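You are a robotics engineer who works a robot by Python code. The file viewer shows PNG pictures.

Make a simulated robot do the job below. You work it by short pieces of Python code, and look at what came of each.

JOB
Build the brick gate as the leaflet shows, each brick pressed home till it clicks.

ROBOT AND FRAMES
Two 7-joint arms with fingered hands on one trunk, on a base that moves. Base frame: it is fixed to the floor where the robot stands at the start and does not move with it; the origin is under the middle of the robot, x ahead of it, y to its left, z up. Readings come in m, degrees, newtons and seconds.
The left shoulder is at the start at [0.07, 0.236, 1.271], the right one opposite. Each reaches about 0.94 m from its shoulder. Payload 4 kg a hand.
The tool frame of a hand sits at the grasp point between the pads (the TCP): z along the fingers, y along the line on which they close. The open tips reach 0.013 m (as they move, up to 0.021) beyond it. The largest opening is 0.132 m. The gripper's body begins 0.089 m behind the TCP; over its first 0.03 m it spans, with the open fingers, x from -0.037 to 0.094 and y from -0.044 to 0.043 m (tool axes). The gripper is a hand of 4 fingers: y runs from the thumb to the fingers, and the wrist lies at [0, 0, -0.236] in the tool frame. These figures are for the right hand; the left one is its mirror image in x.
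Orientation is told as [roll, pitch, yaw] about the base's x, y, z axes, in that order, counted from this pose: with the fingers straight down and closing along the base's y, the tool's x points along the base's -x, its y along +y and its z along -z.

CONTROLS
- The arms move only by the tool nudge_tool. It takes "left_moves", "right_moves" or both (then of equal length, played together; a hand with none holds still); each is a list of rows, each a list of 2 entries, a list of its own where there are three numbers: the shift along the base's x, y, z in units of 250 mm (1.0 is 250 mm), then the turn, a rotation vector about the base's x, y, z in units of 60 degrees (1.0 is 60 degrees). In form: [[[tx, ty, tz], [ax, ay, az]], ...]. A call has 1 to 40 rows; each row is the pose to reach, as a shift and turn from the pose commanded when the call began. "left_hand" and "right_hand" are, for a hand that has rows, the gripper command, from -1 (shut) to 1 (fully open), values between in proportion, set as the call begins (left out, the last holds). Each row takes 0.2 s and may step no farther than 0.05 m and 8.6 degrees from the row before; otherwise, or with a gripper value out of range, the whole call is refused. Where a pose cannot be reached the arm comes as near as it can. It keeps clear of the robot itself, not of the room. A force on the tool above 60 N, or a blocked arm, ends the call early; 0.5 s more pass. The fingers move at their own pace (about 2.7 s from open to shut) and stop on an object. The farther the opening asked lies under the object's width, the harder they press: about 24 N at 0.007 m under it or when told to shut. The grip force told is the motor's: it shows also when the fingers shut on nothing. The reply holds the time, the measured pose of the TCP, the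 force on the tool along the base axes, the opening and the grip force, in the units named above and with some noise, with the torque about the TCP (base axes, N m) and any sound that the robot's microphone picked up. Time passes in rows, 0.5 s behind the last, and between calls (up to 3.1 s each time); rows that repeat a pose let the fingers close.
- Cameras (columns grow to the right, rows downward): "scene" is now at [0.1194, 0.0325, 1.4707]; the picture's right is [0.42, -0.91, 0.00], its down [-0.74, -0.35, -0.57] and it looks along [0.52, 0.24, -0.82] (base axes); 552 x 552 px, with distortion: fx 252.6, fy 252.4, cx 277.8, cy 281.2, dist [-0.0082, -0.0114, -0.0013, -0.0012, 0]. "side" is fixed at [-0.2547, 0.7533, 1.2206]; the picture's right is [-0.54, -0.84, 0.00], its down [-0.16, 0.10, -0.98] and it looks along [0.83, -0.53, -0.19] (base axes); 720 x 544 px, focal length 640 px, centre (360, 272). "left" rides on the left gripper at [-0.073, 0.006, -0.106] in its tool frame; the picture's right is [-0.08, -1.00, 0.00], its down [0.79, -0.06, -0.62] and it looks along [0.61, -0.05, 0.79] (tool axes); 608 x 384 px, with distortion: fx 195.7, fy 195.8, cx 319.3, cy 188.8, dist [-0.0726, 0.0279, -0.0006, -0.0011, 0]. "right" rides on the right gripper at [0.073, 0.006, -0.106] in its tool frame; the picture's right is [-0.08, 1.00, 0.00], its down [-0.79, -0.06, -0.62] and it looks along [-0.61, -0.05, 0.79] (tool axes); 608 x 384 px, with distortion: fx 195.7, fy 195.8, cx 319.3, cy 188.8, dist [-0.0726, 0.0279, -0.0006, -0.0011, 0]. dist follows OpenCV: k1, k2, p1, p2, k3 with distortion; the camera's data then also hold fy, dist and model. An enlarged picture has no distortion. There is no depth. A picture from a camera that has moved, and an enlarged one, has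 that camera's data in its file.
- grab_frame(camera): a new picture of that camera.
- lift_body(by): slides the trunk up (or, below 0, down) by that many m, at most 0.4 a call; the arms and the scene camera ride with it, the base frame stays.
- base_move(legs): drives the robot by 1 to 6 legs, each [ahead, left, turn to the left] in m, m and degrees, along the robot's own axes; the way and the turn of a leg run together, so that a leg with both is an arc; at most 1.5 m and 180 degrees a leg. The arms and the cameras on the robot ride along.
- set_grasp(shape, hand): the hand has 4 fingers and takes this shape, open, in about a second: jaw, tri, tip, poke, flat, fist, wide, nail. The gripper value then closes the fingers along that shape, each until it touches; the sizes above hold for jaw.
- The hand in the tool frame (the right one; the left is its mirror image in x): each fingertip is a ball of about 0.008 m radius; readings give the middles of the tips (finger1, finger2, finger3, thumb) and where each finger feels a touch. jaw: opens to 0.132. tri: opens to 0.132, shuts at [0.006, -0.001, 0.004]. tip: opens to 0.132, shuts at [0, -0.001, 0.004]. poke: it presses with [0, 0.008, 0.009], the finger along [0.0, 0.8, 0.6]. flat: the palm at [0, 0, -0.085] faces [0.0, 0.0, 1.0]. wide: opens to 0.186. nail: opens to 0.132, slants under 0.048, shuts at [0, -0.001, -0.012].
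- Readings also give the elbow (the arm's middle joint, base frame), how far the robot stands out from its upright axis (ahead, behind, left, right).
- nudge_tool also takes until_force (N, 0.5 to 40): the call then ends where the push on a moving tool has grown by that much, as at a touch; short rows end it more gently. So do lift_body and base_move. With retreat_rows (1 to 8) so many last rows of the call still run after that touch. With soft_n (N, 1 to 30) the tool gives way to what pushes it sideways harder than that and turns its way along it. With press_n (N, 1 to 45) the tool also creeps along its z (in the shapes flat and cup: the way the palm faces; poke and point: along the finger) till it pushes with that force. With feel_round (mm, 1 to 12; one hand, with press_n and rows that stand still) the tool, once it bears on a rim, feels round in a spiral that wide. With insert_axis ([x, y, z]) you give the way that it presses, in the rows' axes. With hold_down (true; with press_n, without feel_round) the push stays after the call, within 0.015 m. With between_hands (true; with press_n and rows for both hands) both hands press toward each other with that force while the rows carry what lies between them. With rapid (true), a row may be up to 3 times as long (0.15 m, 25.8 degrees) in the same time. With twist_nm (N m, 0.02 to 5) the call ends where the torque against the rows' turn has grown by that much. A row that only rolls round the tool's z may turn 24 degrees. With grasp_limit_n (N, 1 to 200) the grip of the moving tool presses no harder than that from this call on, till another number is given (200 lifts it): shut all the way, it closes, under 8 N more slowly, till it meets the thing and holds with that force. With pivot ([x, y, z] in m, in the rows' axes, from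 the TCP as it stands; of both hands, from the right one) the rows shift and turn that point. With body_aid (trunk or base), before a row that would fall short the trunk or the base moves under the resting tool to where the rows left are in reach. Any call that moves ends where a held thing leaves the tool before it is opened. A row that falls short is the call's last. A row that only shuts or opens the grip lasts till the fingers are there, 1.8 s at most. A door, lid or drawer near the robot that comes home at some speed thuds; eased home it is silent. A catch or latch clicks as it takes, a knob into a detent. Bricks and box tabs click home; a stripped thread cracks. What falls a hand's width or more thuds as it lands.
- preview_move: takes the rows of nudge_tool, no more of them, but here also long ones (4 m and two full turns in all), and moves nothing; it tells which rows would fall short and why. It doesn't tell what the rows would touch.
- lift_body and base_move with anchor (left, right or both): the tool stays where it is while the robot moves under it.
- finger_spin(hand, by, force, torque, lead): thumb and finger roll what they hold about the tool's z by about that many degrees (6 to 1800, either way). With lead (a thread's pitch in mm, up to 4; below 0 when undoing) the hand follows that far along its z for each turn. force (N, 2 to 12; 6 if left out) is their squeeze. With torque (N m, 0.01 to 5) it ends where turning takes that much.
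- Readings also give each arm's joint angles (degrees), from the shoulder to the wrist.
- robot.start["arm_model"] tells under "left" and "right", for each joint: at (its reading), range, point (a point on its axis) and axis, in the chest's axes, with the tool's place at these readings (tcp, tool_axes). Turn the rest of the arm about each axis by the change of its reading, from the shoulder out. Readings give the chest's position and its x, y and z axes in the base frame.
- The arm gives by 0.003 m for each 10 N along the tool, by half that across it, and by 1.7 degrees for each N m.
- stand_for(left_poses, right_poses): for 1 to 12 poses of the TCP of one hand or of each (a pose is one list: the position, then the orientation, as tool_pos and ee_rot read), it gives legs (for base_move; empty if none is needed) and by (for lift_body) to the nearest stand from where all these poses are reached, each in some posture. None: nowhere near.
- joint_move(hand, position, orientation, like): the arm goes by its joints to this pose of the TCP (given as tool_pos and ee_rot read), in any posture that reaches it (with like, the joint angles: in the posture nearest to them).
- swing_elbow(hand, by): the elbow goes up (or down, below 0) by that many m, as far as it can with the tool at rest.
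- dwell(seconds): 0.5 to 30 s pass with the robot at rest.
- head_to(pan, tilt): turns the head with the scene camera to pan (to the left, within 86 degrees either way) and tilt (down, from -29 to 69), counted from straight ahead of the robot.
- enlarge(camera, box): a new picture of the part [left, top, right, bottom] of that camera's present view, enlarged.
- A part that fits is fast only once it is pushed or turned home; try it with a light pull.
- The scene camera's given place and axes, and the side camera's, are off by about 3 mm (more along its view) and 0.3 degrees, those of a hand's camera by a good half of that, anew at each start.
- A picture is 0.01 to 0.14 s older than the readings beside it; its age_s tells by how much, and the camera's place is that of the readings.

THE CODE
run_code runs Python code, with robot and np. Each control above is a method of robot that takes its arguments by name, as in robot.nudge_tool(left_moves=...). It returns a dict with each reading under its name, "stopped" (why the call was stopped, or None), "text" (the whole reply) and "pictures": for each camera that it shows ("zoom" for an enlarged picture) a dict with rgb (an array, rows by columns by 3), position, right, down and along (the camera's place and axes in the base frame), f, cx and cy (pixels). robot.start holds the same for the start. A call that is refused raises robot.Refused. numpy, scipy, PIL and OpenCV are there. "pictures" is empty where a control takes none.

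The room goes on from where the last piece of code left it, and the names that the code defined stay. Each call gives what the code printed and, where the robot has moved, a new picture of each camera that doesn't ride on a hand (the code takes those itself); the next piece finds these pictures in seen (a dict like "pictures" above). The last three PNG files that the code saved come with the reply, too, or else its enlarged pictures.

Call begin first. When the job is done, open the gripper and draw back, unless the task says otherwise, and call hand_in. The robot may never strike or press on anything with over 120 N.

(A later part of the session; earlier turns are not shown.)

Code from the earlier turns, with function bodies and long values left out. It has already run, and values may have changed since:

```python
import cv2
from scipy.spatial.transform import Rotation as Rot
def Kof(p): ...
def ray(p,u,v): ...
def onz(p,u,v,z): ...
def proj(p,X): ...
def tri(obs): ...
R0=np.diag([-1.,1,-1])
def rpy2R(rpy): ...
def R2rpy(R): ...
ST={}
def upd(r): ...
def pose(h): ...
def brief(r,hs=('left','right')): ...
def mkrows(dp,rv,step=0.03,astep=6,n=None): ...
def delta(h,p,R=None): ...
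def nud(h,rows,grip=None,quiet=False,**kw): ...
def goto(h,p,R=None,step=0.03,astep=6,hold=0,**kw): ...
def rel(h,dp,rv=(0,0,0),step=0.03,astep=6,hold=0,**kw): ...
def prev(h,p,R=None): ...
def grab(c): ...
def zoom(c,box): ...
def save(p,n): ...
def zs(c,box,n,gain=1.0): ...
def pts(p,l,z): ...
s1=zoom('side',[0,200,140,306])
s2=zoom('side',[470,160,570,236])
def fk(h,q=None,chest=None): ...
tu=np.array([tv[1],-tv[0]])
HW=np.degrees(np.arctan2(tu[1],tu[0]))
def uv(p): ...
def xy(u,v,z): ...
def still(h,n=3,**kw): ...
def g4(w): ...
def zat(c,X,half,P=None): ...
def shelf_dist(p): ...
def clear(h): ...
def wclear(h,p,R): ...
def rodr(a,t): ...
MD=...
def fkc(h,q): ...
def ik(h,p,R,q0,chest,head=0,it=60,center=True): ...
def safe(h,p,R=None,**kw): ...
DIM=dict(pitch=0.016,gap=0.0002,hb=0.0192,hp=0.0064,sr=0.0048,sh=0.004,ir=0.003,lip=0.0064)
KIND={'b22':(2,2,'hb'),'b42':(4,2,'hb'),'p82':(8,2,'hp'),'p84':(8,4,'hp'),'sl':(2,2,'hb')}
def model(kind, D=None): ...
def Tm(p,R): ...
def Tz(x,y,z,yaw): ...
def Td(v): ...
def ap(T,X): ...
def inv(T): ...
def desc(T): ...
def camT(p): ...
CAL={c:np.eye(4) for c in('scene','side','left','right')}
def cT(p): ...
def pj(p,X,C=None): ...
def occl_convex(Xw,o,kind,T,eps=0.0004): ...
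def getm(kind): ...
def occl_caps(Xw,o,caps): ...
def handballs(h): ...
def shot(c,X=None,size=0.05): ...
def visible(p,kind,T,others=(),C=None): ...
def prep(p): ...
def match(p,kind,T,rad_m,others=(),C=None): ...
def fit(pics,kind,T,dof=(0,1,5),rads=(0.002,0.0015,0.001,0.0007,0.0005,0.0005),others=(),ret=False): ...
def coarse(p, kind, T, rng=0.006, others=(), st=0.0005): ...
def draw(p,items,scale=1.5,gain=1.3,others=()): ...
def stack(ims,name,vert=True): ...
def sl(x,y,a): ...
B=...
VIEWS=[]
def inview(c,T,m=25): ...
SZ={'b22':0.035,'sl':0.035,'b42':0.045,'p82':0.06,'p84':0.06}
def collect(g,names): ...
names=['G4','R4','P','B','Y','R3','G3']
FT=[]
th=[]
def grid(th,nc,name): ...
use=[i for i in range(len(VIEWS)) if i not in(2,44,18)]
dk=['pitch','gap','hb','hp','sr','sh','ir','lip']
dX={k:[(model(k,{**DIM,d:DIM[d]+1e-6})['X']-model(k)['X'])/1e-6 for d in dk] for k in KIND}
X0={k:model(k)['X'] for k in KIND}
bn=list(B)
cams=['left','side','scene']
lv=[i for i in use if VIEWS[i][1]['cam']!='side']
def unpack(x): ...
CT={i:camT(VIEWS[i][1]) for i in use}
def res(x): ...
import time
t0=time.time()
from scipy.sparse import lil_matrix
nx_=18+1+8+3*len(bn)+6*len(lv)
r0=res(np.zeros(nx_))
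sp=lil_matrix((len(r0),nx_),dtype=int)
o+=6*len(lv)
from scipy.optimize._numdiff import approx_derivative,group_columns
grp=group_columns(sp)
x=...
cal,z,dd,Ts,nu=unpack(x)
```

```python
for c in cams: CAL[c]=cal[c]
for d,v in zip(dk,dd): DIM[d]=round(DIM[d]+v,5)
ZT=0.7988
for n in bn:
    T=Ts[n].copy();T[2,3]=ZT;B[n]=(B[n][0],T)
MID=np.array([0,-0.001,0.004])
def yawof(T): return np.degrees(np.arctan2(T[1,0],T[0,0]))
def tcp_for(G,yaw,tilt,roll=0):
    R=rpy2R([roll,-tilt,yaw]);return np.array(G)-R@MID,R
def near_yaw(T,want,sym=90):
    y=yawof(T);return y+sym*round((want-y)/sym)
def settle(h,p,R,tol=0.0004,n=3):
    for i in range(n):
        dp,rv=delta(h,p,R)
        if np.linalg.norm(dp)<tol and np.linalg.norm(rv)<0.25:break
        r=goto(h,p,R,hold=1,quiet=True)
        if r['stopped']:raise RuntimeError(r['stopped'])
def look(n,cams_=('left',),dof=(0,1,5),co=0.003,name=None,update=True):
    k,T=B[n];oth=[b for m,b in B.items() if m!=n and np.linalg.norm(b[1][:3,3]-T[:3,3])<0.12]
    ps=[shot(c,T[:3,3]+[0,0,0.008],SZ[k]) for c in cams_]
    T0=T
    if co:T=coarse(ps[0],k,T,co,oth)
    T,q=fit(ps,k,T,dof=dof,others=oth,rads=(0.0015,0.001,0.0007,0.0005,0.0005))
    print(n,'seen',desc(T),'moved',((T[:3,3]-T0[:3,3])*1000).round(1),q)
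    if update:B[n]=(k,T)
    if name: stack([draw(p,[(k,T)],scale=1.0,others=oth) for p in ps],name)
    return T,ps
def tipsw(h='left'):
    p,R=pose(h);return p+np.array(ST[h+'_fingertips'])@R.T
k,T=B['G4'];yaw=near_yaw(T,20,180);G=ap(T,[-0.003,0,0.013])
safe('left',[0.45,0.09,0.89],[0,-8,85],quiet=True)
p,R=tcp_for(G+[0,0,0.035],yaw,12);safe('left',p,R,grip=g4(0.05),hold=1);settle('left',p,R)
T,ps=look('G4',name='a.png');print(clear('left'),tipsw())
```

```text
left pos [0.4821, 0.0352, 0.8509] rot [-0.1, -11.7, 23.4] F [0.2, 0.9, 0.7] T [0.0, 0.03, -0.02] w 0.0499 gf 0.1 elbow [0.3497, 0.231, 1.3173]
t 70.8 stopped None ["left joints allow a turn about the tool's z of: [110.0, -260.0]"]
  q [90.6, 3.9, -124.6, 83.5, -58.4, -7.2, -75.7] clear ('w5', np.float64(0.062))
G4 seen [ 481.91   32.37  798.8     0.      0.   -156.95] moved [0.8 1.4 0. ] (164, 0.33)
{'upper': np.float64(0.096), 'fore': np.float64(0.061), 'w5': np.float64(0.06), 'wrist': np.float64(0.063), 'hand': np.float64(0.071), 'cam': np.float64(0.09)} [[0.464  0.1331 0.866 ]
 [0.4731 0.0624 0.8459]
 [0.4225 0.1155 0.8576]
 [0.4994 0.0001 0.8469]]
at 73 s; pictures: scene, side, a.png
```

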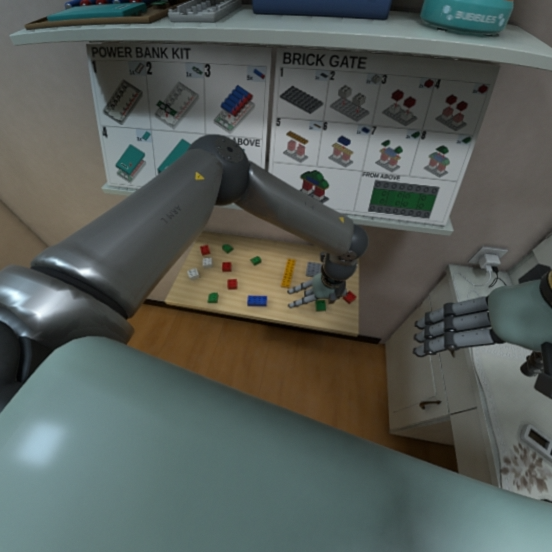

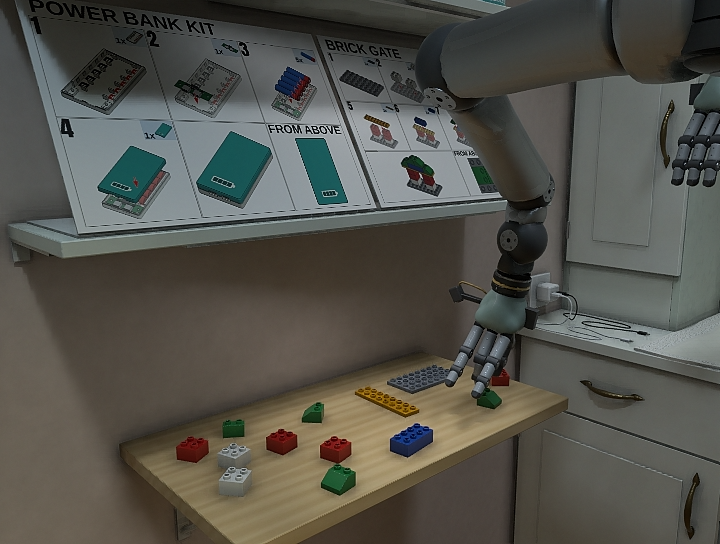

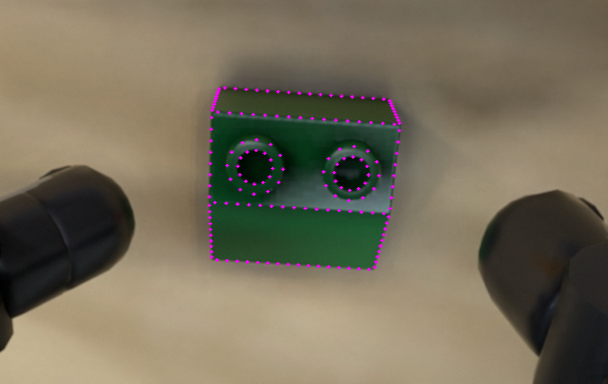

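```python
k,T=B['G4'];yaw=near_yaw(T,20,180);G=ap(T,[-0.003,0,0.013])
p,R=tcp_for(G,yaw,12);r=goto('left',p,R,step=0.006,until_force=4);settle('left',p,R)
T,ps=look('G4',('left',),name='a.png');print('tips in brick frame',ap(inv(T),tipsw())*1000)
r=still('left',2,grip=g4(0.02),grasp_limit_n=15);r=still('left',4);print(r['text'])
```

```text
left pos [0.4836, 0.0354, 0.8163] rot [-0.3, -12.1, 23.0] F [1.4, -0.1, -0.8] T [0.01, 0.01, 0.0] w 0.0499 gf 0.0 elbow [0.3455, 0.2312, 1.2851]
t 74.4 stopped None ["left joints allow a turn about the tool's z of: [100.0, -280.0]"]
G4 seen [ 481.15   32.81  798.8     0.      0.   -156.9 ] moved [-0.8  0.4  0. ] (166, 0.46)
tips in brick frame [[ -22.3835 -101.1675   30.9521]
 [  -3.273   -32.4141   11.1873]
 [  22.6028 -101.1721   22.3101]
 [  -2.8917   34.875    14.4139]]
left pos [0.4831, 0.0339, 0.8153] rot [-0.2, -11.9, 23.1] F [0.1, 0.0, 0.4] T [-0.01, -0.04, -0.03] w 0.0284 gf 15.4 elbow [0.3489, 0.2328, 1.2805]
t 78.0 stopped None ['left_mean force: [0.07, 0.0, 0.0]', 'left_touch: [-, [0.0002, 0.0143, 0.0055], -, [0.0006, -0.0158, 0.0026]]', 'right_mean force: [-0.07, -0.11, 0.03]', "left joints allow a turn about the tool's z of: [100.0, -280.0]"]
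left pos [0.4831, 0.034, 0.8154] rot [-0.1, -11.9, 23.1] F [-1.0, -0.3, 0.1] T [-0.01, -0.01, 0.02] w 0.0284 gf 14.8 elbow [0.3489, 0.2328, 1.2805]
t 79.0 stopped None ['left_mean force: [-0.16, -0.14, 0.25]', 'left_touch: [-, [-0.0001, 0.015, 0.0054], [0.0249, 0.08, 0.0105], [0.0002, -0.0171, 0.0039]]', 'right_mean force: [-0.14, -0.36, -0.02]', "left joints allow a turn about the tool's z of: [100.0, -280.0]"]
time_s: 79.0
left_tool_pos: [0.4831, 0.034, 0.8154]
left_ee_rot: [-0.1, -11.9, 23.1]
left_force: [-1.0, -0.3, 0.1]
left_mean force: [-0.16, -0.14, 0.25]
left_wrist_torque: [-0.01, -0.01, 0.02]
left_gripper_width: 0.0284
left_gripper_force: 14.8
left_shape: tip
left_fingertips: [[-0.0234, 0.0787, 0.0029], [0.0004, 0.0199, 0.0052], [0.0231, 0.0804, 0.0027], [0.0002, -0.0225, 0.0032]]
left_touch: [-, [-0.0001, 0.015, 0.0054], [0.0249, 0.08, 0.0105], [0.0002, -0.0171, 0.0039]]
left_joint angles: [85.1, 3.7, -123.5, 78.5, -57.7, -10.4, -80.1]
left_elbow: [0.3489, 0.2328, 1.2805]
right_tool_pos: [0.2606, -0.2031, 1.1792]
right_ee_rot: [0.0, 0.1, 0.0]
right_force: [0.1, -0.7, 0.6]
right_mean force: [-0.14, -0.36, -0.02]
right_wrist_torque: [-0.03, -0.02, 0.02]
right_gripper_width: 0.132
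right_gripper_force: 0.1
right_shape: jaw
right_fingertips: [[0.0228, 0.0745, 0.0047], [0.0004, 0.0741, 0.0045], [-0.0231, 0.0744, 0.0058], [0.0001, -0.075, 0.004]]
right_joint angles: [131.7, 51.0, -96.8, 144.4, -83.4, 36.0, 94.0]
right_elbow: [0.1834, -0.4851, 1.4877]
left joints allow a turn about the tool's z of: [100.0, -280.0]
trunk travel left (down, up): [-0.81, 0.13]
robot x, y, heading: [-0.0701, 0.0021, 0.2]
stands out: [0.621, 0.288, 0.308, 0.557]
chest position: [-0.0648, -0.0014, 1.3301]
chest axes: [[1.0, 0.0, -0.0034], [0.0, 1.0, 0.001], [0.0034, -0.001, 1.0]]
head pan, tilt: [20.0, 55.0]
at 79 s; pictures: scene, side, a.png
```

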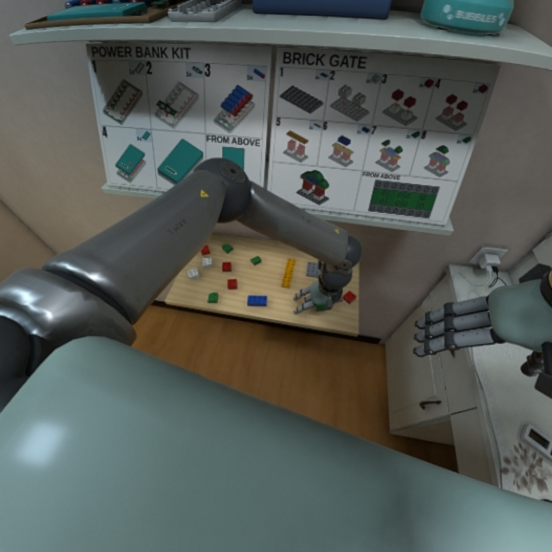

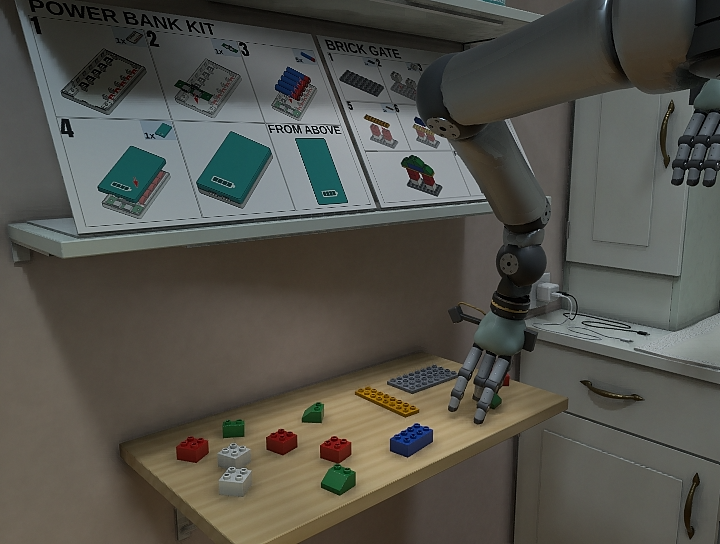

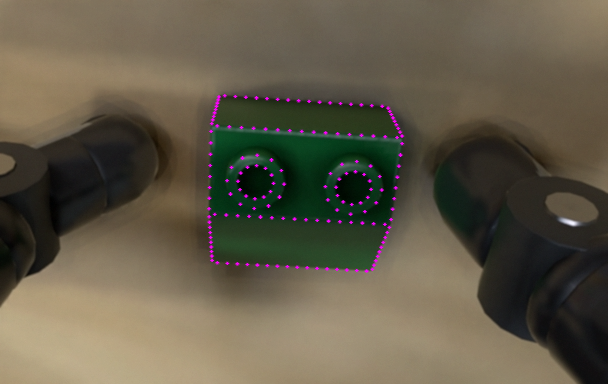

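```python
def toolT(h='left'): return Tm(*pose(h))
k,T=B['G4'];HELD=inv(toolT())@T
r=rel('left',[0,0,0.03],step=0.006,hold=2);print(r['left_fingertips'])
for i in range(2):
    r=still('left',4,quiet=True);print(r['left_fingertips'],r['left_gripper_width'],r['left_gripper_force'])
def inhand(n,cams_=('left',),name=None,co=0.002,dof=range(6),h='left'):
    global HELD
    k=B[n][0];T=toolT(h)@HELD
    ps=[shot(c,ap(T,[0,0,0.01]),SZ[k]*0.8) for c in cams_]
    T=ps[0]['tool'][h]@HELD
    if co:T=coarse(ps[0],k,T,co)
    T,q=fit(ps,k,T,dof=dof,rads=(0.0015,0.0015,0.001,0.001,0.0007,0.0005,0.0005,0.0004))
    HELD=inv(ps[0]['tool'][h])@T;B[n]=(k,T)
    print(n,'world',desc(T),'in hand',desc(Tm([0,0,0],R0)@HELD),q)
    if name: stack([draw(p,[(k,T)],scale=1.0,gain=1.6) for p in ps],name)
    return T,ps
print('before',desc(Tm([0,0,0],R0)@HELD))
T,ps=inhand('G4',name='a.png')
T,ps=inhand('G4',name='a.png')
p=shot('side',T[:3,3],0.05);save(draw(p,[(k,T)],1),'b.png')
```

```text
left pos [0.4836, 0.0328, 0.8459] rot [-0.2, -12.0, 22.9] F [0.3, -0.4, 0.5] T [0.0, -0.01, -0.04] w 0.0284 gf 14.9 elbow [0.3503, 0.2374, 1.3055]
t 80.5 stopped None ['left_mean force: [-0.25, 0.48, 0.28]', 'left_touch: [-, [-0.0002, 0.0149, 0.0057], -, [0.0005, -0.0163, 0.0032]]', 'right_mean force: [-0.16, -0.05, -0.11]', "left joints allow a turn about the tool's z of: [110.0, -270.0]"]
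[[-0.0234, 0.0787, 0.0029], [0.0004, 0.0199, 0.0052], [0.0231, 0.0804, 0.0027], [0.0002, -0.0225, 0.0032]]
[[-0.0234, 0.0787, 0.0029], [0.0004, 0.0199, 0.0052], [0.0231, 0.0804, 0.0027], [0.0002, -0.0225, 0.0032]] 0.0284 14.7
[[-0.0234, 0.0787, 0.0029], [0.0004, 0.0199, 0.0052], [0.0231, 0.0804, 0.0027], [0.0002, -0.0225, 0.0032]] 0.0284 14.8
before [  -5.64   -0.3   -15.78   -0.1   -11.9  -179.98]
G4 world [ 480.85   30.64  830.72    1.08    0.77 -157.15] in hand [ -6.29  -0.82 -13.98   0.89 -11.23 179.99] (155, 0.3)
G4 world [ 480.85   30.65  830.7     1.04    0.79 -157.16] in hand [ -6.29  -0.81 -14.     0.84 -11.21 179.98] (157, 0.31)
at 82 s; pictures: scene, side, a.png, b.png
```

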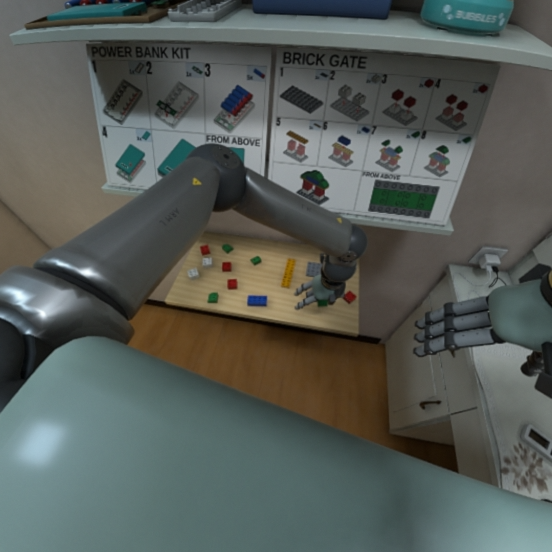

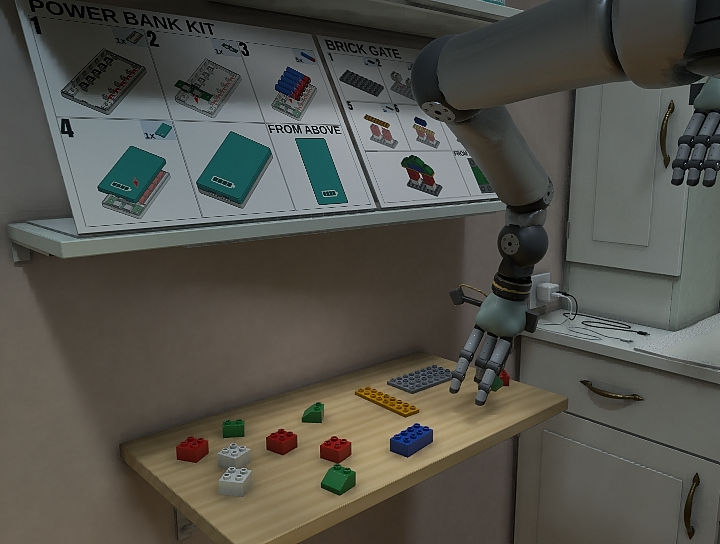

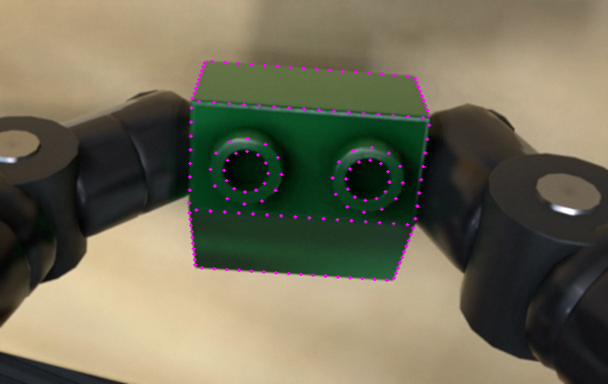

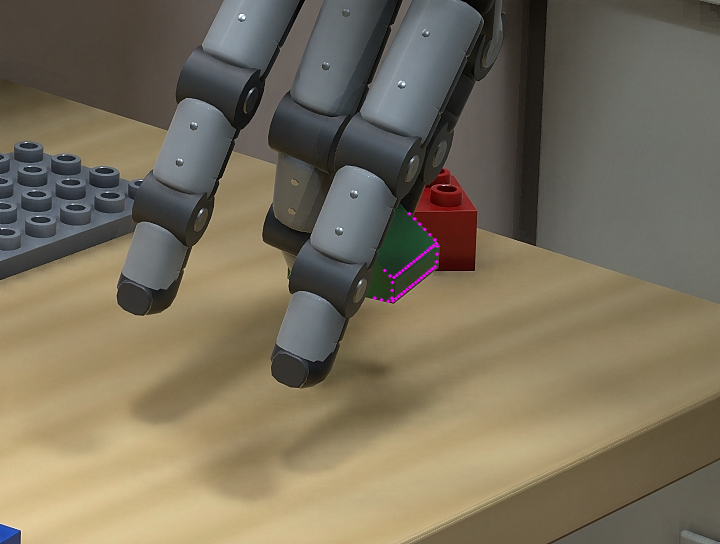

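```python
def tool_for(Tb):
    T=Tb@inv(HELD);return T[:3,3],T[:3,:3]
def up(T,dz):
    T=T.copy();T[2,3]+=dz;return T
Tb=Tz(*xy(-0.095,0.16,ZT),HW-90)
safe('left',*tool_for(up(Tb,0.03)));settle('left',*tool_for(up(Tb,0.03)))
safe('left',*tool_for(up(Tb,0.004)),step=0.01)
r=rel('left',[0,0,-0.008],step=0.001,until_force=2);print(desc(toolT()@HELD))
r=still('left',4,grasp_limit_n=5);print(r['left_fingertips'])
r=still('left',4,quiet=True);print(r['left_fingertips'])
```

```text
left pos [0.462, -0.059, 0.8435] rot [1.3, -11.3, 98.5] F [-0.8, -0.4, -1.0] T [0.02, -0.05, -0.01] w 0.0284 gf 15.2 elbow [0.3061, 0.0874, 1.257]
t 86.1 stopped None ['left_touch: [-, [0.0002, 0.015, 0.0038], -, [0.0, -0.0161, 0.0028]]', "left joints allow a turn about the tool's z of: [170.0, -190.0]"]
  q [78.0, -20.2, -116.6, 39.3, -77.9, 7.0, -18.9] clear ('w5', np.float64(0.047))
left pos [0.4613, -0.0603, 0.8176] rot [1.1, -11.5, 98.5] F [0.4, 0.5, -0.4] T [-0.03, -0.01, -0.02] w 0.0285 gf 15.2 elbow [0.2922, 0.0721, 1.2313]
t 88.9 stopped None ['left_touch: [-, [0.0, 0.0157, 0.0036], -, [0.0005, -0.0164, 0.0028]]', "left joints allow a turn about the tool's z of: [160.0, -20.0]"]
  q [73.8, -23.4, -116.7, 30.5, -77.7, 5.4, -23.5] clear ('fore', np.float64(0.048))
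left pos [0.4608, -0.0615, 0.8183] rot [1.1, -11.4, 98.4] F [-0.2, 0.1, -0.3] T [-0.01, 0.01, 0.01] w 0.0285 gf 15.0 elbow [0.2924, 0.0749, 1.2266]
t 90.0 stopped None ['left_touch: [-, [0.0, 0.0157, 0.0039], -, [-0.0003, -0.016, 0.0031]]', "left hand out of reach, approached as far as the arm can: row 5 (row 5: the arm would meet the robot's body; short by 0.004 m and 0.0 degrees)", "left joints allow a turn about the tool's z of: [160.0, 0.0]"]
[461.83 -64.78 803.32  -0.24   0.19 -81.4 ]
left pos [0.4607, -0.0616, 0.8183] rot [1.1, -11.4, 98.4] F [-0.3, 0.0, -0.2] T [0.01, -0.02, 0.0] w 0.0281 gf 5.3 elbow [0.2924, 0.0749, 1.2266]
t 91.3 stopped None ['left_mean force: [-0.26, 0.01, -0.05]', 'left_touch: [-, [-0.0001, 0.0155, 0.005], -, [0.0007, -0.0157, 0.0042]]', 'right_mean force: [0.18, 0.03, 0.03]', "left joints allow a turn about the tool's z of: [160.0, 0.0]"]
[[-0.0231, 0.079, 0.0034], [-0.0003, 0.0207, 0.0052], [0.022, 0.0785, 0.0024], [0.0001, -0.0238, 0.0033]]
[[-0.0235, 0.0821, 0.0022], [-0.0003, 0.0207, 0.0052], [0.0231, 0.0805, 0.0025], [0.0001, -0.0238, 0.0033]]
at 92 s; pictures: scene, side
```

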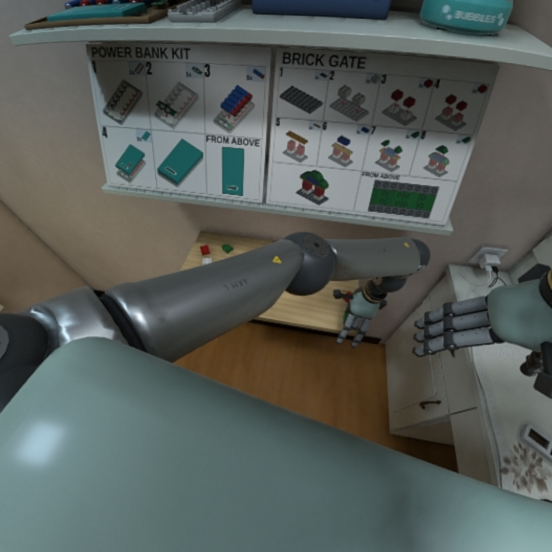

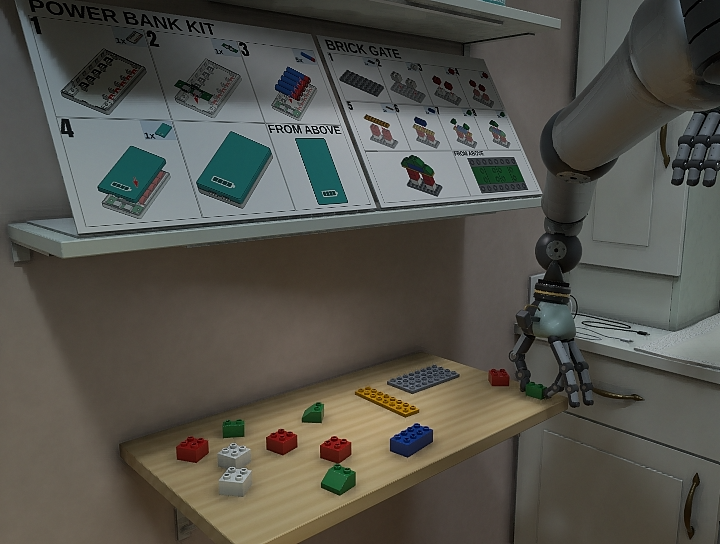

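```python
Tb=Tz(*xy(-0.095,0.176,ZT),HW-90)
safe('left',*tool_for(up(Tb,0.004)),step=0.01)
r=rel('left',[0,0,-0.008],step=0.001,until_force=2);print(desc(toolT()@HELD))
for w in(0.026,0.029,0.034,0.045):
    r=still('left',2,grip=g4(w),grasp_limit_n=15,quiet=True);r=still('left',3,quiet=True);print(w,r['left_gripper_width'],r['left_gripper_force'],r['left_fingertips'])
B['G4']=('sl',Tb);T,ps=look('G4',name='a.png')
```

```text
left pos [0.4558, -0.0438, 0.8163] rot [1.0, -11.2, 99.0] F [-0.1, -0.1, -0.5] T [-0.01, -0.02, -0.02] w 0.028 gf 4.9 elbow [0.3095, 0.1081, 1.2289]
t 93.1 stopped None ['left_touch: [-, [-0.0003, 0.0145, 0.0053], -, [-0.0001, -0.017, 0.0038]]', "left joints allow a turn about the tool's z of: [170.0, -200.0]"]
  q [73.7, -16.2, -109.2, 40.8, -79.2, -2.9, -20.9] clear ('fore', np.float64(0.041))
left pos [0.4575, -0.0432, 0.817] rot [1.0, -11.2, 99.0] F [-0.2, 0.1, 0.3] T [-0.02, 0.03, -0.03] w 0.028 gf 4.6 elbow [0.3095, 0.1081, 1.2289]
t 94.2 stopped stopped in row 3 (left hand): the force on the tool changed by as much as was asked; the commanded pose now lies on the row's line, as far along as the tool got ['left_touch: [-, [-0.0003, 0.0155, 0.0055], -, [-0.0002, -0.0176, 0.0044]]', "left joints allow a turn about the tool's z of: [170.0, -200.0]", "stopped in row 3 (left hand): the force on the tool changed by as much as was asked; the commanded pose now lies on the row's line, as far along as the tool got"]
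[458.6  -46.52 802.04  -0.14  -0.01 -80.82]
0.026 0.0282 7.3 [[-0.0232, 0.0772, 0.0034], [-0.0003, 0.0207, 0.0052], [0.0231, 0.0772, 0.0027], [-0.0004, -0.024, 0.0029]]
0.029 0.0296 0.1 [[-0.0227, 0.0806, 0.0023], [-0.0002, 0.0217, 0.0052], [0.023, 0.0817, 0.0019], [0.0007, -0.0254, 0.0035]]
0.034 0.0347 0.0 [[-0.0234, 0.1031, -0.0134], [0.0003, 0.0252, 0.0051], [0.0234, 0.1023, -0.0123], [-0.0001, -0.0268, 0.0031]]
0.045 0.0452 0.1 [[-0.0235, 0.1026, -0.0123], [0.0003, 0.0306, 0.005], [0.0228, 0.1033, -0.0114], [0.0004, -0.0322, 0.0043]]
G4 seen [456.11 -47.27 798.8    0.     0.   -81.07] moved [-1.9  0.1  0. ] (158, 0.27)
at 101 s; pictures: scene, side, a.png
```

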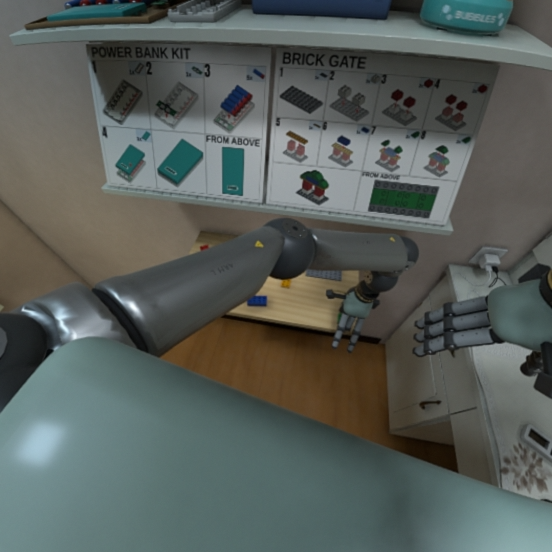

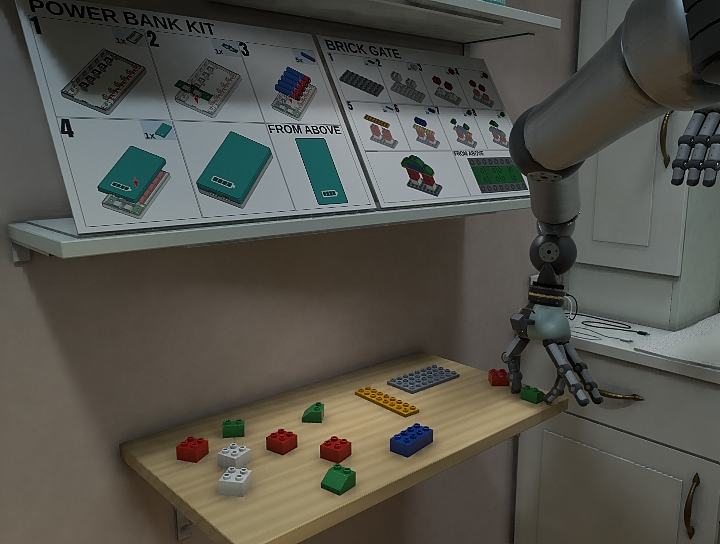

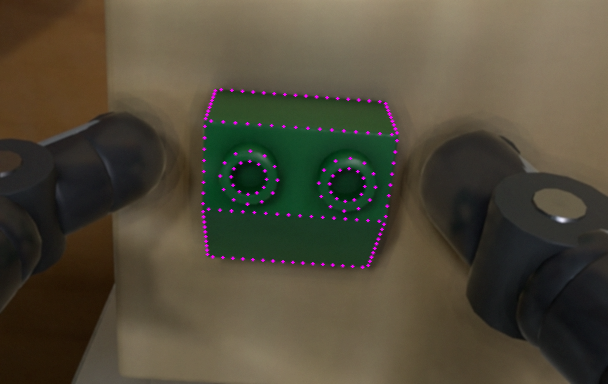

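```python
r=rel('left',[0,0,0.045],step=0.012,quiet=True)
safe('left',[0.47,0.04,0.875],[0,-15,40],quiet=True)
k,T=B['P']
G=ap(T,[-0.016,0.016,0.0152]);print(G,uv(G))
p,R=tcp_for(G+[0,0,0.03],yawof(T)-90,30);safe('left',[0.54,0.04,0.86],R,grip=g4(0.046));safe('left',p,R);settle('left',p,R)
T,ps=look('P',name='a.png');print(clear('left'));print(ap(inv(T),tipsw())*1000)
```

```text
[0.6151 0.036  0.814 ] [0.0731 0.2342]
left pos [0.5403, 0.0382, 0.8607] rot [0.1, -30.0, 8.9] F [-0.3, -0.7, 0.4] T [0.03, 0.0, -0.02] w 0.0465 gf 0.1 elbow [0.3495, 0.2356, 1.3093]
t 107.5 stopped None ["left joints allow a turn about the tool's z of: [90.0, -360.0]"]
  q [89.3, 4.5, -126.6, 85.6, -54.0, -28.2, -88.9] clear ('cam', np.float64(0.072))
left pos [0.6128, 0.0385, 0.8487] rot [-0.3, -29.7, 9.6] F [-0.4, -0.4, -0.8] T [0.01, -0.02, -0.02] w 0.0465 gf 0.0 elbow [0.3445, 0.2219, 1.2823]
t 108.7 stopped None ["left joints allow a turn about the tool's z of: [80.0, -360.0]"]
  q [84.2, 2.0, -124.3, 66.1, -49.1, -21.3, -103.0] clear ('w5', np.float64(0.01))
P seen [628.64  54.82 798.8    0.     0.    98.9 ] moved [0.2 0.5 0. ] (706, 0.87)
{'upper': np.float64(0.103), 'fore': np.float64(0.013), 'w5': np.float64(0.012), 'wrist': np.float64(0.032), 'hand': np.float64(0.057), 'cam': np.float64(0.086)}
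[[ 86.4856   4.3381  70.8771]
 [ 14.7012  16.3614  43.4513]
 [ 87.4008  43.9839  46.953 ]
 [-48.9115  17.48    45.0124]]
at 110 s; pictures: scene, side, a.png
```

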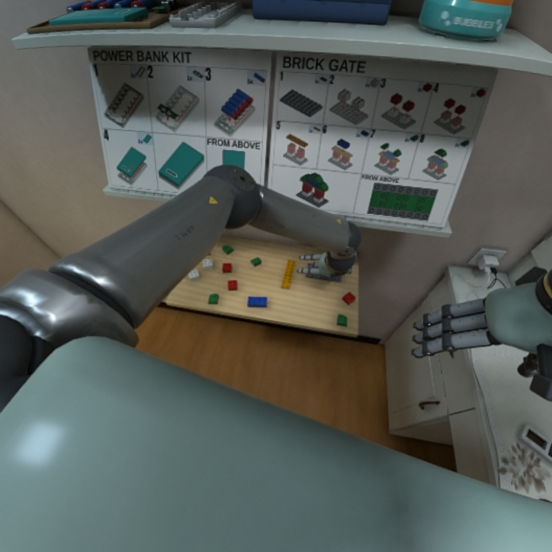

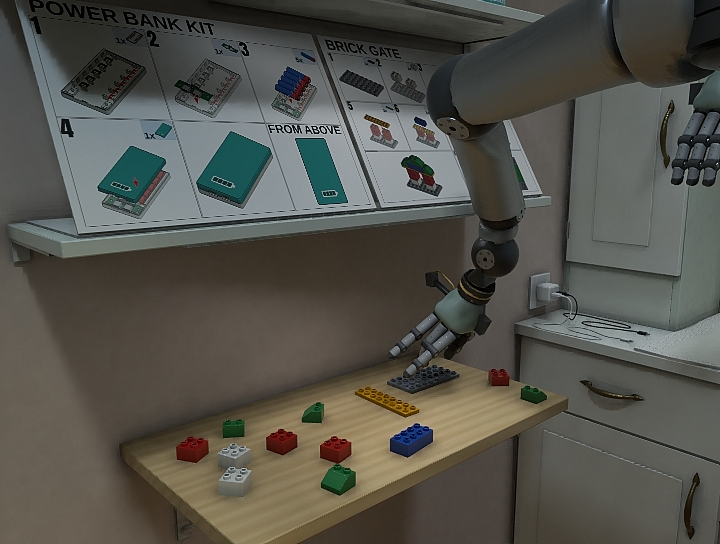

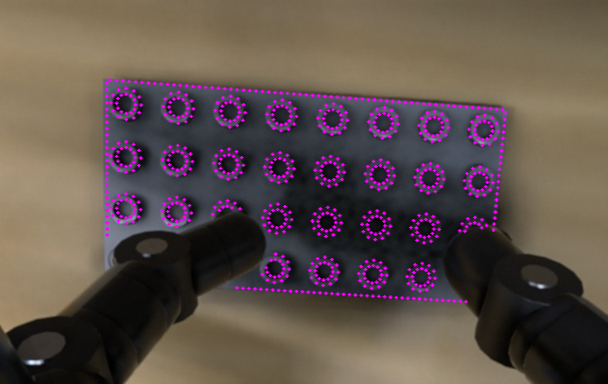

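```python
def armclear(J,Rt,h='left'):
    segs=[(J[1],J[3],0.06),(J[3],J[4],0.048),(J[4],J[5],0.045),(J[5],J[6],0.042),(J[6],J[7]+Rt@[0,0,-0.11],0.05)]
    sx=-1 if h=='left' else 1
    return min([min(shelf_dist(a+(b-a)*t) for t in np.linspace(0,1,14))-r for a,b,r in segs]+[shelf_dist(J[7]+Rt@[sx*0.075,0.006,-0.125])-0.03])
def simpath(h,p,R,q=None,start=None):
    p0,R0_=pose(h) if start is None else start
    if R is None:R=R0_
    if np.shape(R)==(3,):R=rpy2R(R)
    dp=np.array(p)-p0;rv=Rot.from_matrix(R@R0_.T).as_rotvec()
    q=np.array(ST[h+'_joint angles']) if q is None else q
    ch=np.array(ST['chest position']);hd=ST['robot x, y, heading'][2]
    J,Rt,A=fkc(h,q);ch=p0-Rot.from_euler('z',hd,degrees=True).apply(J[7])
    n=max(2,int(max(np.linalg.norm(dp)/0.02,np.degrees(np.linalg.norm(rv))/6)));cl=[]
    for s in np.arange(1,n+1)/n:
        Rs=Rot.from_rotvec(rv*s).as_matrix()@R0_
        q,e,mg,J=ik(h,p0+dp*s,Rs,q,ch,hd,it=6,center=False);cl.append(armclear(J,Rs,h))
    return round(min(cl),3),round(cl[-1],3),q
def safe(h,p,R=None,minc=0.015,**kw):
    dp,rv=delta(h,p,R)
    t=robot.preview_move(**{h+'_moves':mkrows(dp,rv)})['text']
    if not t.startswith('every row is in reach'):
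        print('NOT RUN:',t); raise RuntimeError('unreachable')
    c,ce,q=simpath(h,p,R);c0=min(clear(h).values())
    if c<min(minc,c0-0.002): raise RuntimeError('shelf clearance %.3f'%c)
    r=goto(h,p,R,**kw)
    c1=min(clear(h).values())
    if not kw.get('quiet') or c1<minc: print('  q',ST[h+'_joint angles'],'clear',c1,'expected',ce)
    if r['stopped'] and 'until_force' not in kw: raise RuntimeError(r['stopped'])
    return r
r=upd(robot.swing_elbow(hand='left',by=-0.06));brief(r,('left',));print(ST['left_joint angles'],clear('left'))
k,T=B['P'];G=ap(T,[-0.016,0.016,0.0152])
p,R=tcp_for(G+[0,0,0.005],yawof(T)-90,30);print(simpath('left',p,R))
safe('left',p,R,step=0.008);settle('left',p,R);print(ap(inv(T),tipsw())*1000)
r=rel('left',[0,0,-0.01],step=0.001,until_force=3);print(ap(inv(T),tipsw())*1000)
r=still('left',3)
```

```text
left pos [0.6073, 0.0258, 0.85] rot [0.4, -29.9, 8.3] F [0.2, -0.3, 0.6] T [-0.03, 0.0, -0.04] w 0.0465 gf 0.1 elbow [0.3312, 0.2469, 1.2259]
t 111.6 stopped None ['the left forearm leant on something, up to 31 N']
[72.9, 7.0, -101.4, 63.1, -55.4, -35.6, -121.1] {'upper': np.float64(0.119), 'fore': np.float64(0.005), 'w5': np.float64(0.008), 'wrist': np.float64(0.034), 'hand': np.float64(0.055), 'cam': np.float64(0.082)}
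(np.float64(0.0), np.float64(0.0), array([  70.8695,    6.8169, -103.4899,   59.3312,  -50.3521,  -34.1797, -124.3627]))
Traceback (most recent call last):
  File "code31", line 34, in <module>
    safe('left',p,R,step=0.008);settle('left',p,R);print(ap(inv(T),tipsw())*1000)
    ~~~~^^^^^^^^^^^^^^^^^^^^^^^
  File "code31", line 25, in safe
    if c<min(minc,c0-0.002): raise RuntimeError('shelf clearance %.3f'%c)
                             ^^^^^^^^^^^^^^^^^^^^^^^^^^^^^^^^^^^^^^^^^^^^
RuntimeError: shelf clearance 0.000
at 112 s; pictures: scene, side
```

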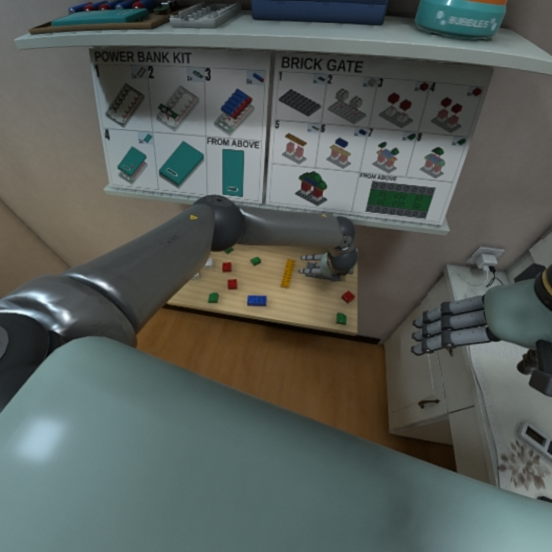

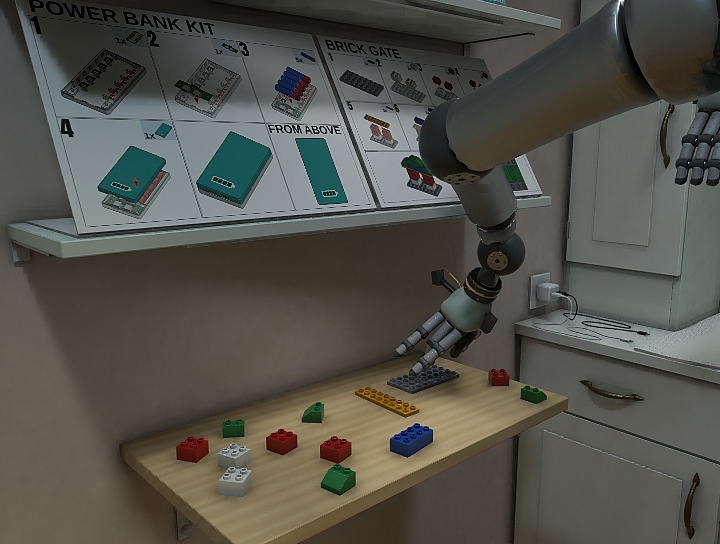

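```python
Qtouch=(list(ST['left_joint angles']),pose('left'),list(ST['chest position']))
J,Rt,ax=fk('left');J=J+(pose('left')[0]-J[7]);print([(uv(j).round(3),round(j[2],3)) for j in J[3:7]])
r=rel('left',np.r_[-0.07*tu,0.005],step=0.02,hold=2);print(clear('left'),r['robot x, y, heading'],r['chest position'],r['chest axes'])
s1b=zoom('side',[0,200,140,306]);s2b=zoom('side',[470,160,570,236])
stack([np.hstack([s1['rgb'],s1b['rgb']]),np.hstack([s2['rgb'],s2b['rgb']])],'a.png')
```

```text
[(array([-0.179,  0.48 ]), np.float64(1.228)), (array([-0.053,  0.248]), np.float64(1.129)), (array([-0.055,  0.224]), np.float64(1.054)), (array([-0.027,  0.225]), np.float64(1.007))]
left pos [0.545, 0.0238, 0.853] rot [0.6, -29.9, 8.9] F [-0.6, 0.2, 0.8] T [0.02, -0.02, 0.0] w 0.0465 gf 0.0 elbow [0.3303, 0.2672, 1.2198]
t 113.2 stopped None ['left_mean force: [-0.37, -0.1, 0.07]', 'right_mean force: [-0.16, 0.25, -0.3]', "left joints allow a turn about the tool's z of: [90.0, -360.0]", 'the left forearm leant on something, up to 29 N']
{'upper': np.float64(0.112), 'fore': np.float64(0.052), 'w5': np.float64(0.055), 'wrist': np.float64(0.083), 'hand': np.float64(0.082), 'cam': np.float64(0.079)} [-0.0701, 0.0021, 0.2] [-0.0651, -0.0008, 1.3339] [[1.0, 0.0, -0.0033], [0.0, 1.0, 0.001], [0.0033, -0.001, 1.0]]
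at 113 s; pictures: scene, side, a.png
```

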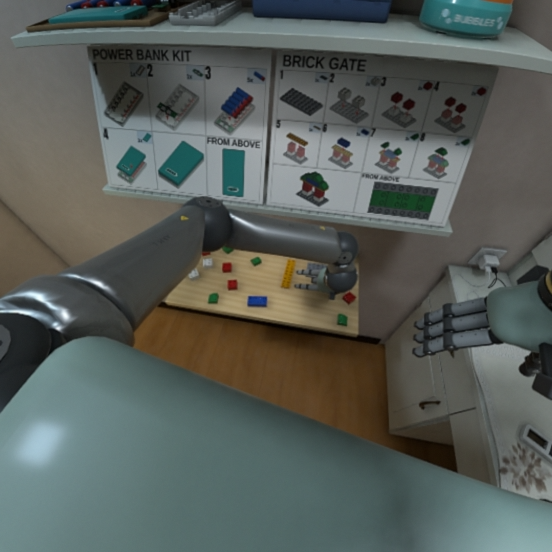

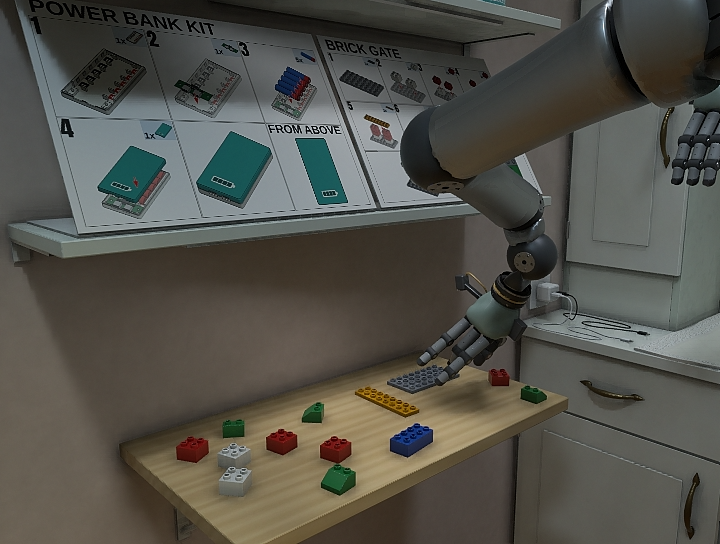

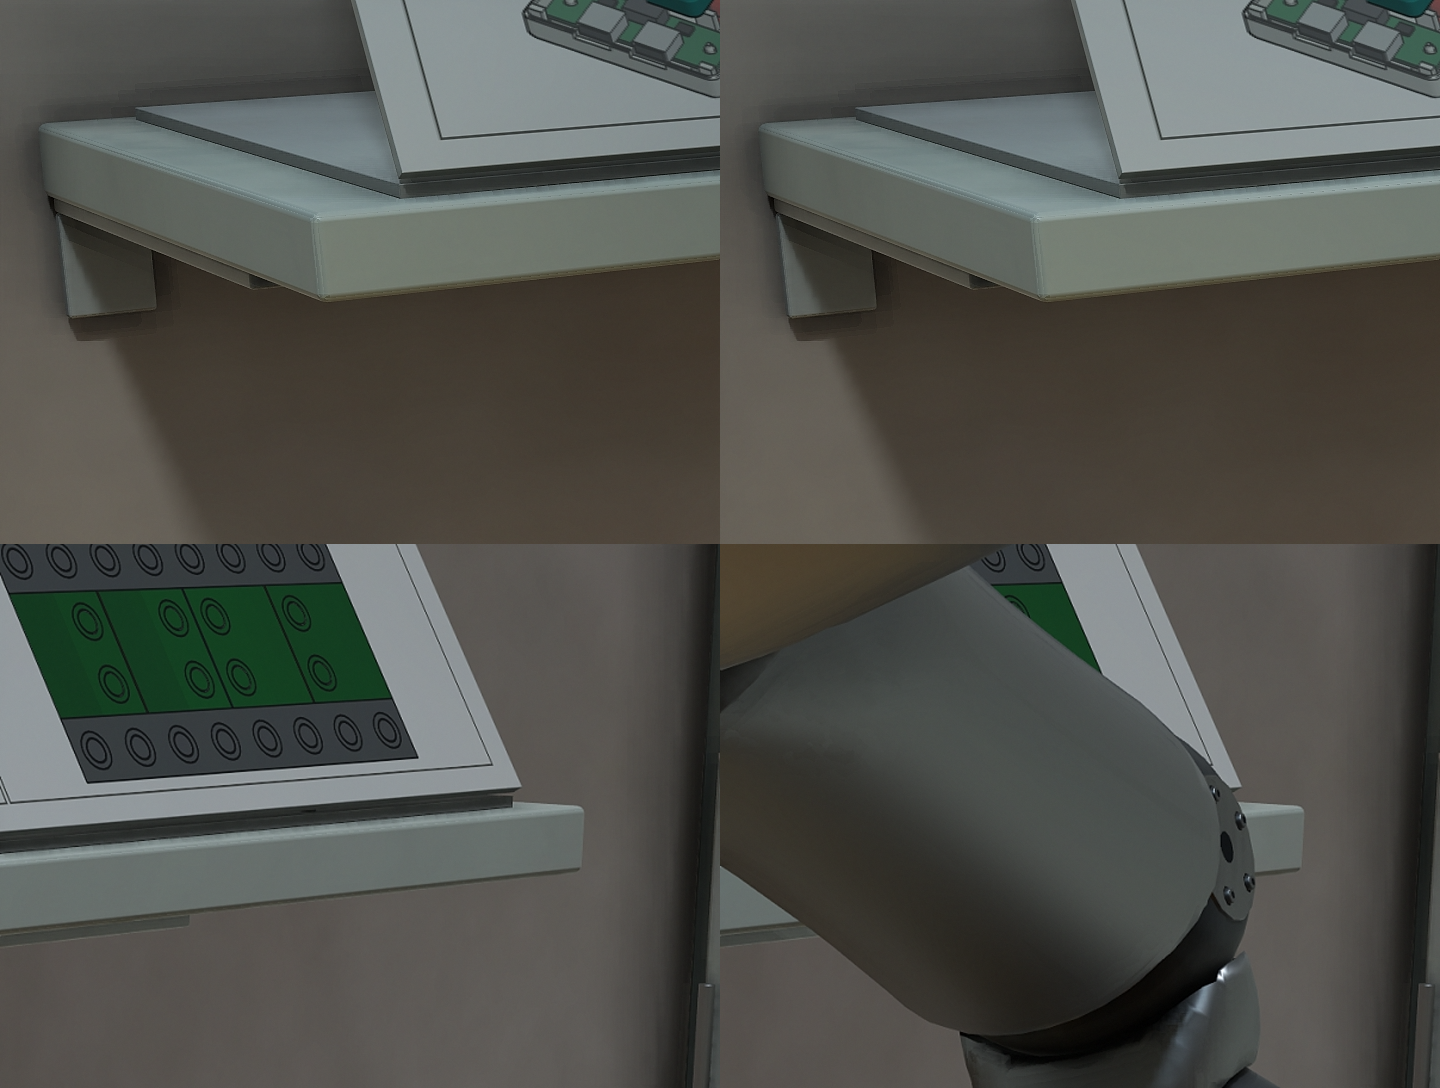

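```python
def armclear(J,Rt,h='left'):
    segs=[(J[1],J[3],0.065),(J[3],J[4],0.058),(J[4],J[5],0.05),(J[5],J[6],0.045),(J[6],J[7]+Rt@[0,0,-0.11],0.05)]
    sx=-1 if h=='left' else 1
    return min([min(shelf_dist(a+(b-a)*t) for t in np.linspace(0,1,14))-r for a,b,r in segs]+[shelf_dist(J[7]+Rt@[sx*0.075,0.006,-0.125])-0.03])
def clear(h):
    J,Rt,ax=fk(h);p,R=pose(h);return {'arm':round(armclear(J+(p-J[7]),R,h),3)}
def swivel(h,p,R,chest,head=0,q0=(30,20,-40,90,-30,-60,-120),n=28):
    m=MD[h];rg=m['rg'].copy();m['rg'][6]=[-900,900]
    C=Rot.from_euler('z',head,degrees=True).as_matrix()
    q,e,mg,J=ik(h,p,R,q0,chest,head,it=40);out=[]
    if e<1e-3:
        for sgn in(1,-1):
            qq=q.copy();last=None
            for i in range(n):
                Jp,Rt,A=fkc(h,qq);Jc=np.vstack([np.cross(A,Jp[7]-Jp[:7]).T,0.25*A.T]);nv=np.linalg.svd(Jc)[2][-1]
                nv=nv*(np.sign(nv[2])*sgn if last is None else np.sign(nv@last));last=nv
                qq,e,mg,J=ik(h,p,R,qq+nv*10,chest,head,it=4,center=False)
                if e>1e-3 or mg[:6].min()<3:break
                out.append((sgn*(i+1),qq.copy(),mg[:6].min(),armclear(J,R,h),J[3]))
    m['rg'][:]=rg
    return sorted(out,key=lambda a:a[0])
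def task(n,tilt,want,off=(0,0,0.013),sym=90,dz=0.0):
    T=B[n][1];return tcp_for(ap(T,off)+[0,0,dz],near_yaw(T,want,sym),tilt)
TASKS={'plate':tcp_for(ap(B['P'][1],[-0.016,0.016,0.04]),HW,30),'site0':tcp_for(xy(-0.085,0.29,0.82),HW+90,0),'site1':tcp_for(xy(-0.085,0.36,0.95),HW+90,0),
'R4':task('R4',15,-32,dz=.03),'G4':task('G4',0,99,dz=.03),'W1':task('W1',20,20,dz=.03),'R1':task('R1',25,20,dz=.03),'G1':task('G1',25,-20,dz=.03),'G3':task('G3',25,53,dz=.03),'Y':task('Y',15,7,dz=.03)}
def report(ch,hd=0,names=None):
    print('chest',ch,hd)
    for n in names or TASKS:
        S_=[s for s in swivel('left',*TASKS[n],np.array(ch),hd) if s[2]>8]
        if not S_:print('  ',n,'none');continue
        b=max(S_,key=lambda s:s[3]);print('  ',n,'clear %.3f'%b[3],'marg %.0f'%b[2],b[1].round(0),'elbow',b[4].round(2))
for ch in([-0.065,0,1.333],[-0.065,-0.15,1.333],[-0.065,-0.15,1.43],[-0.065,0.1,1.3]): report(ch)
```

```text
chest [-0.065, 0, 1.333] 0
   plate clear 0.027 marg 10 [  26.  -13.  -27.   66.   43.  -65. -275.] elbow [0.18 0.14 1.05]
   site0 clear 0.048 marg 8 [  22.    0.  -39.   82.   55. -107. -189.] elbow [0.15 0.22 1.02]
   site1 none
   R4 clear 0.016 marg 8 [  25.  -15.  -24.   71.    9.  -85. -284.] elbow [0.17 0.13 1.04]
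   G4 clear 0.051 marg 8 [  32.  -13.  -49.   65.   71. -107. -193.] elbow [0.2  0.13 1.06]
   W1 clear 0.004 marg 28 [  18.    5.   19.   85.   37.  -83. -299.] elbow [0.14 0.27 1.02]
   R1 clear -0.002 marg 27 [  29.    4.   22.   70.   43.  -69. -298.] elbow [0.19 0.27 1.05]
   G1 clear -0.002 marg 28 [  34.    5.   41.   63.  -24.  -80. -310.] elbow [0.22 0.29 1.06]
   G3 clear -0.002 marg 11 [  32.   -3.  -12.   63.   73.  -71. -279.] elbow [0.21 0.21 1.06]
   Y clear -0.016 marg 16 [  28.   -7.  -13.   72.   61.  -84. -309.] elbow [0.19 0.18 1.05]
chest [-0.065, -0.15, 1.333] 0
   plate clear 0.027 marg 10 [  21.  -13.   -3.   78.   42.  -63. -301.] elbow [0.15 0.01 1.03]
   site0 clear 0.048 marg 8 [  13.    7.  -17.   92.   38. -107. -193.] elbow [0.11 0.12 1.  ]
   site1 none
   R4 clear 0.013 marg 10 [  95.   15. -137.   82.  -33.    1. -141.] elbow [0.34 0.15 1.34]
   G4 none
   W1 clear 0.004 marg 36 [  29.   13.   38.   67.   17.  -78. -300.] elbow [0.18 0.18 1.05]
   R1 clear -0.002 marg 45 [  34.   22.   29.   50.    4.  -65. -271.] elbow [0.2  0.23 1.09]
   G1 clear -0.049 marg 13 [  73.   42. -134.   24.  -13.   45. -177.] elbow [0.26 0.3  1.23]
   G3 clear -0.002 marg 28 [  32.    5.    6.   63.   53.  -70. -278.] elbow [0.21 0.12 1.06]
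   Y clear -0.016 marg 23 [  27.   -0.    5.   75.   45.  -85. -313.] elbow [0.19 0.08 1.04]
chest [-0.065, -0.15, 1.43] 0
   plate clear 0.027 marg 9 [  21.  -14.    5.   63.   27.  -49. -291.] elbow [0.15 0.   1.13]
   site0 clear 0.048 marg 18 [  15.   -5.   -7.   72.   59.  -86. -222.] elbow [0.12 0.05 1.11]
   site1 none
   R4 clear 0.016 marg 10 [  18.  -13.   -2.   69.   18.  -74. -316.] elbow [0.14 0.   1.12]
   G4 clear 0.051 marg 12 [  20.  -11.  -20.   66.   71.  -87. -219.] elbow [0.15 0.   1.12]
   W1 clear 0.004 marg 37 [  31.   14.   44.   48.   12.  -61. -300.] elbow [0.19 0.19 1.16]
   R1 none
   G1 none
   G3 clear -0.004 marg 36 [  28.   13.   -2.   52.   15.  -63. -235.] elbow [0.19 0.16 1.15]
   Y clear -0.016 marg 18 [  27.   -5.   17.   61.   28.  -69. -306.] elbow [0.19 0.06 1.14]
chest [-0.065, 0.1, 1.3] 0
   plate clear 0.027 marg 10 [  36.  -13.  -44.   58.   29.  -74. -244.] elbow [0.22 0.23 1.05]
   site0 clear 0.048 marg 8 [  24.   -9.  -40.   80.   33. -107. -163.] elbow [0.16 0.26 1.  ]
   site1 none
   R4 clear 0.001 marg 8 [  76.  -15. -100.   43.  -62.  -11. -156.] elbow [0.32 0.22 1.22]
   G4 none
   W1 clear -0.014 marg 11 [ 100.   45. -136.   95.  -45.  -16. -104.] elbow [0.26 0.57 1.32]
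   R1 clear -0.002 marg 17 [  27.    3.    3.   78.   67.  -76. -304.] elbow [0.19 0.35 1.01]
   G1 clear -0.002 marg 18 [  30.   -5.   32.   78.  -12.  -86. -311.] elbow [0.2  0.32 1.01]
   G3 clear -0.002 marg 8 [  39.    4.  -44.   63.   76.  -93. -257.] elbow [0.24 0.34 1.04]
   Y clear -0.036 marg 13 [  96.    5. -134.   73.  -46.    3.  -99.] elbow [0.35 0.34 1.32]
at 113 s; pictures: none, as the robot has not moved
```

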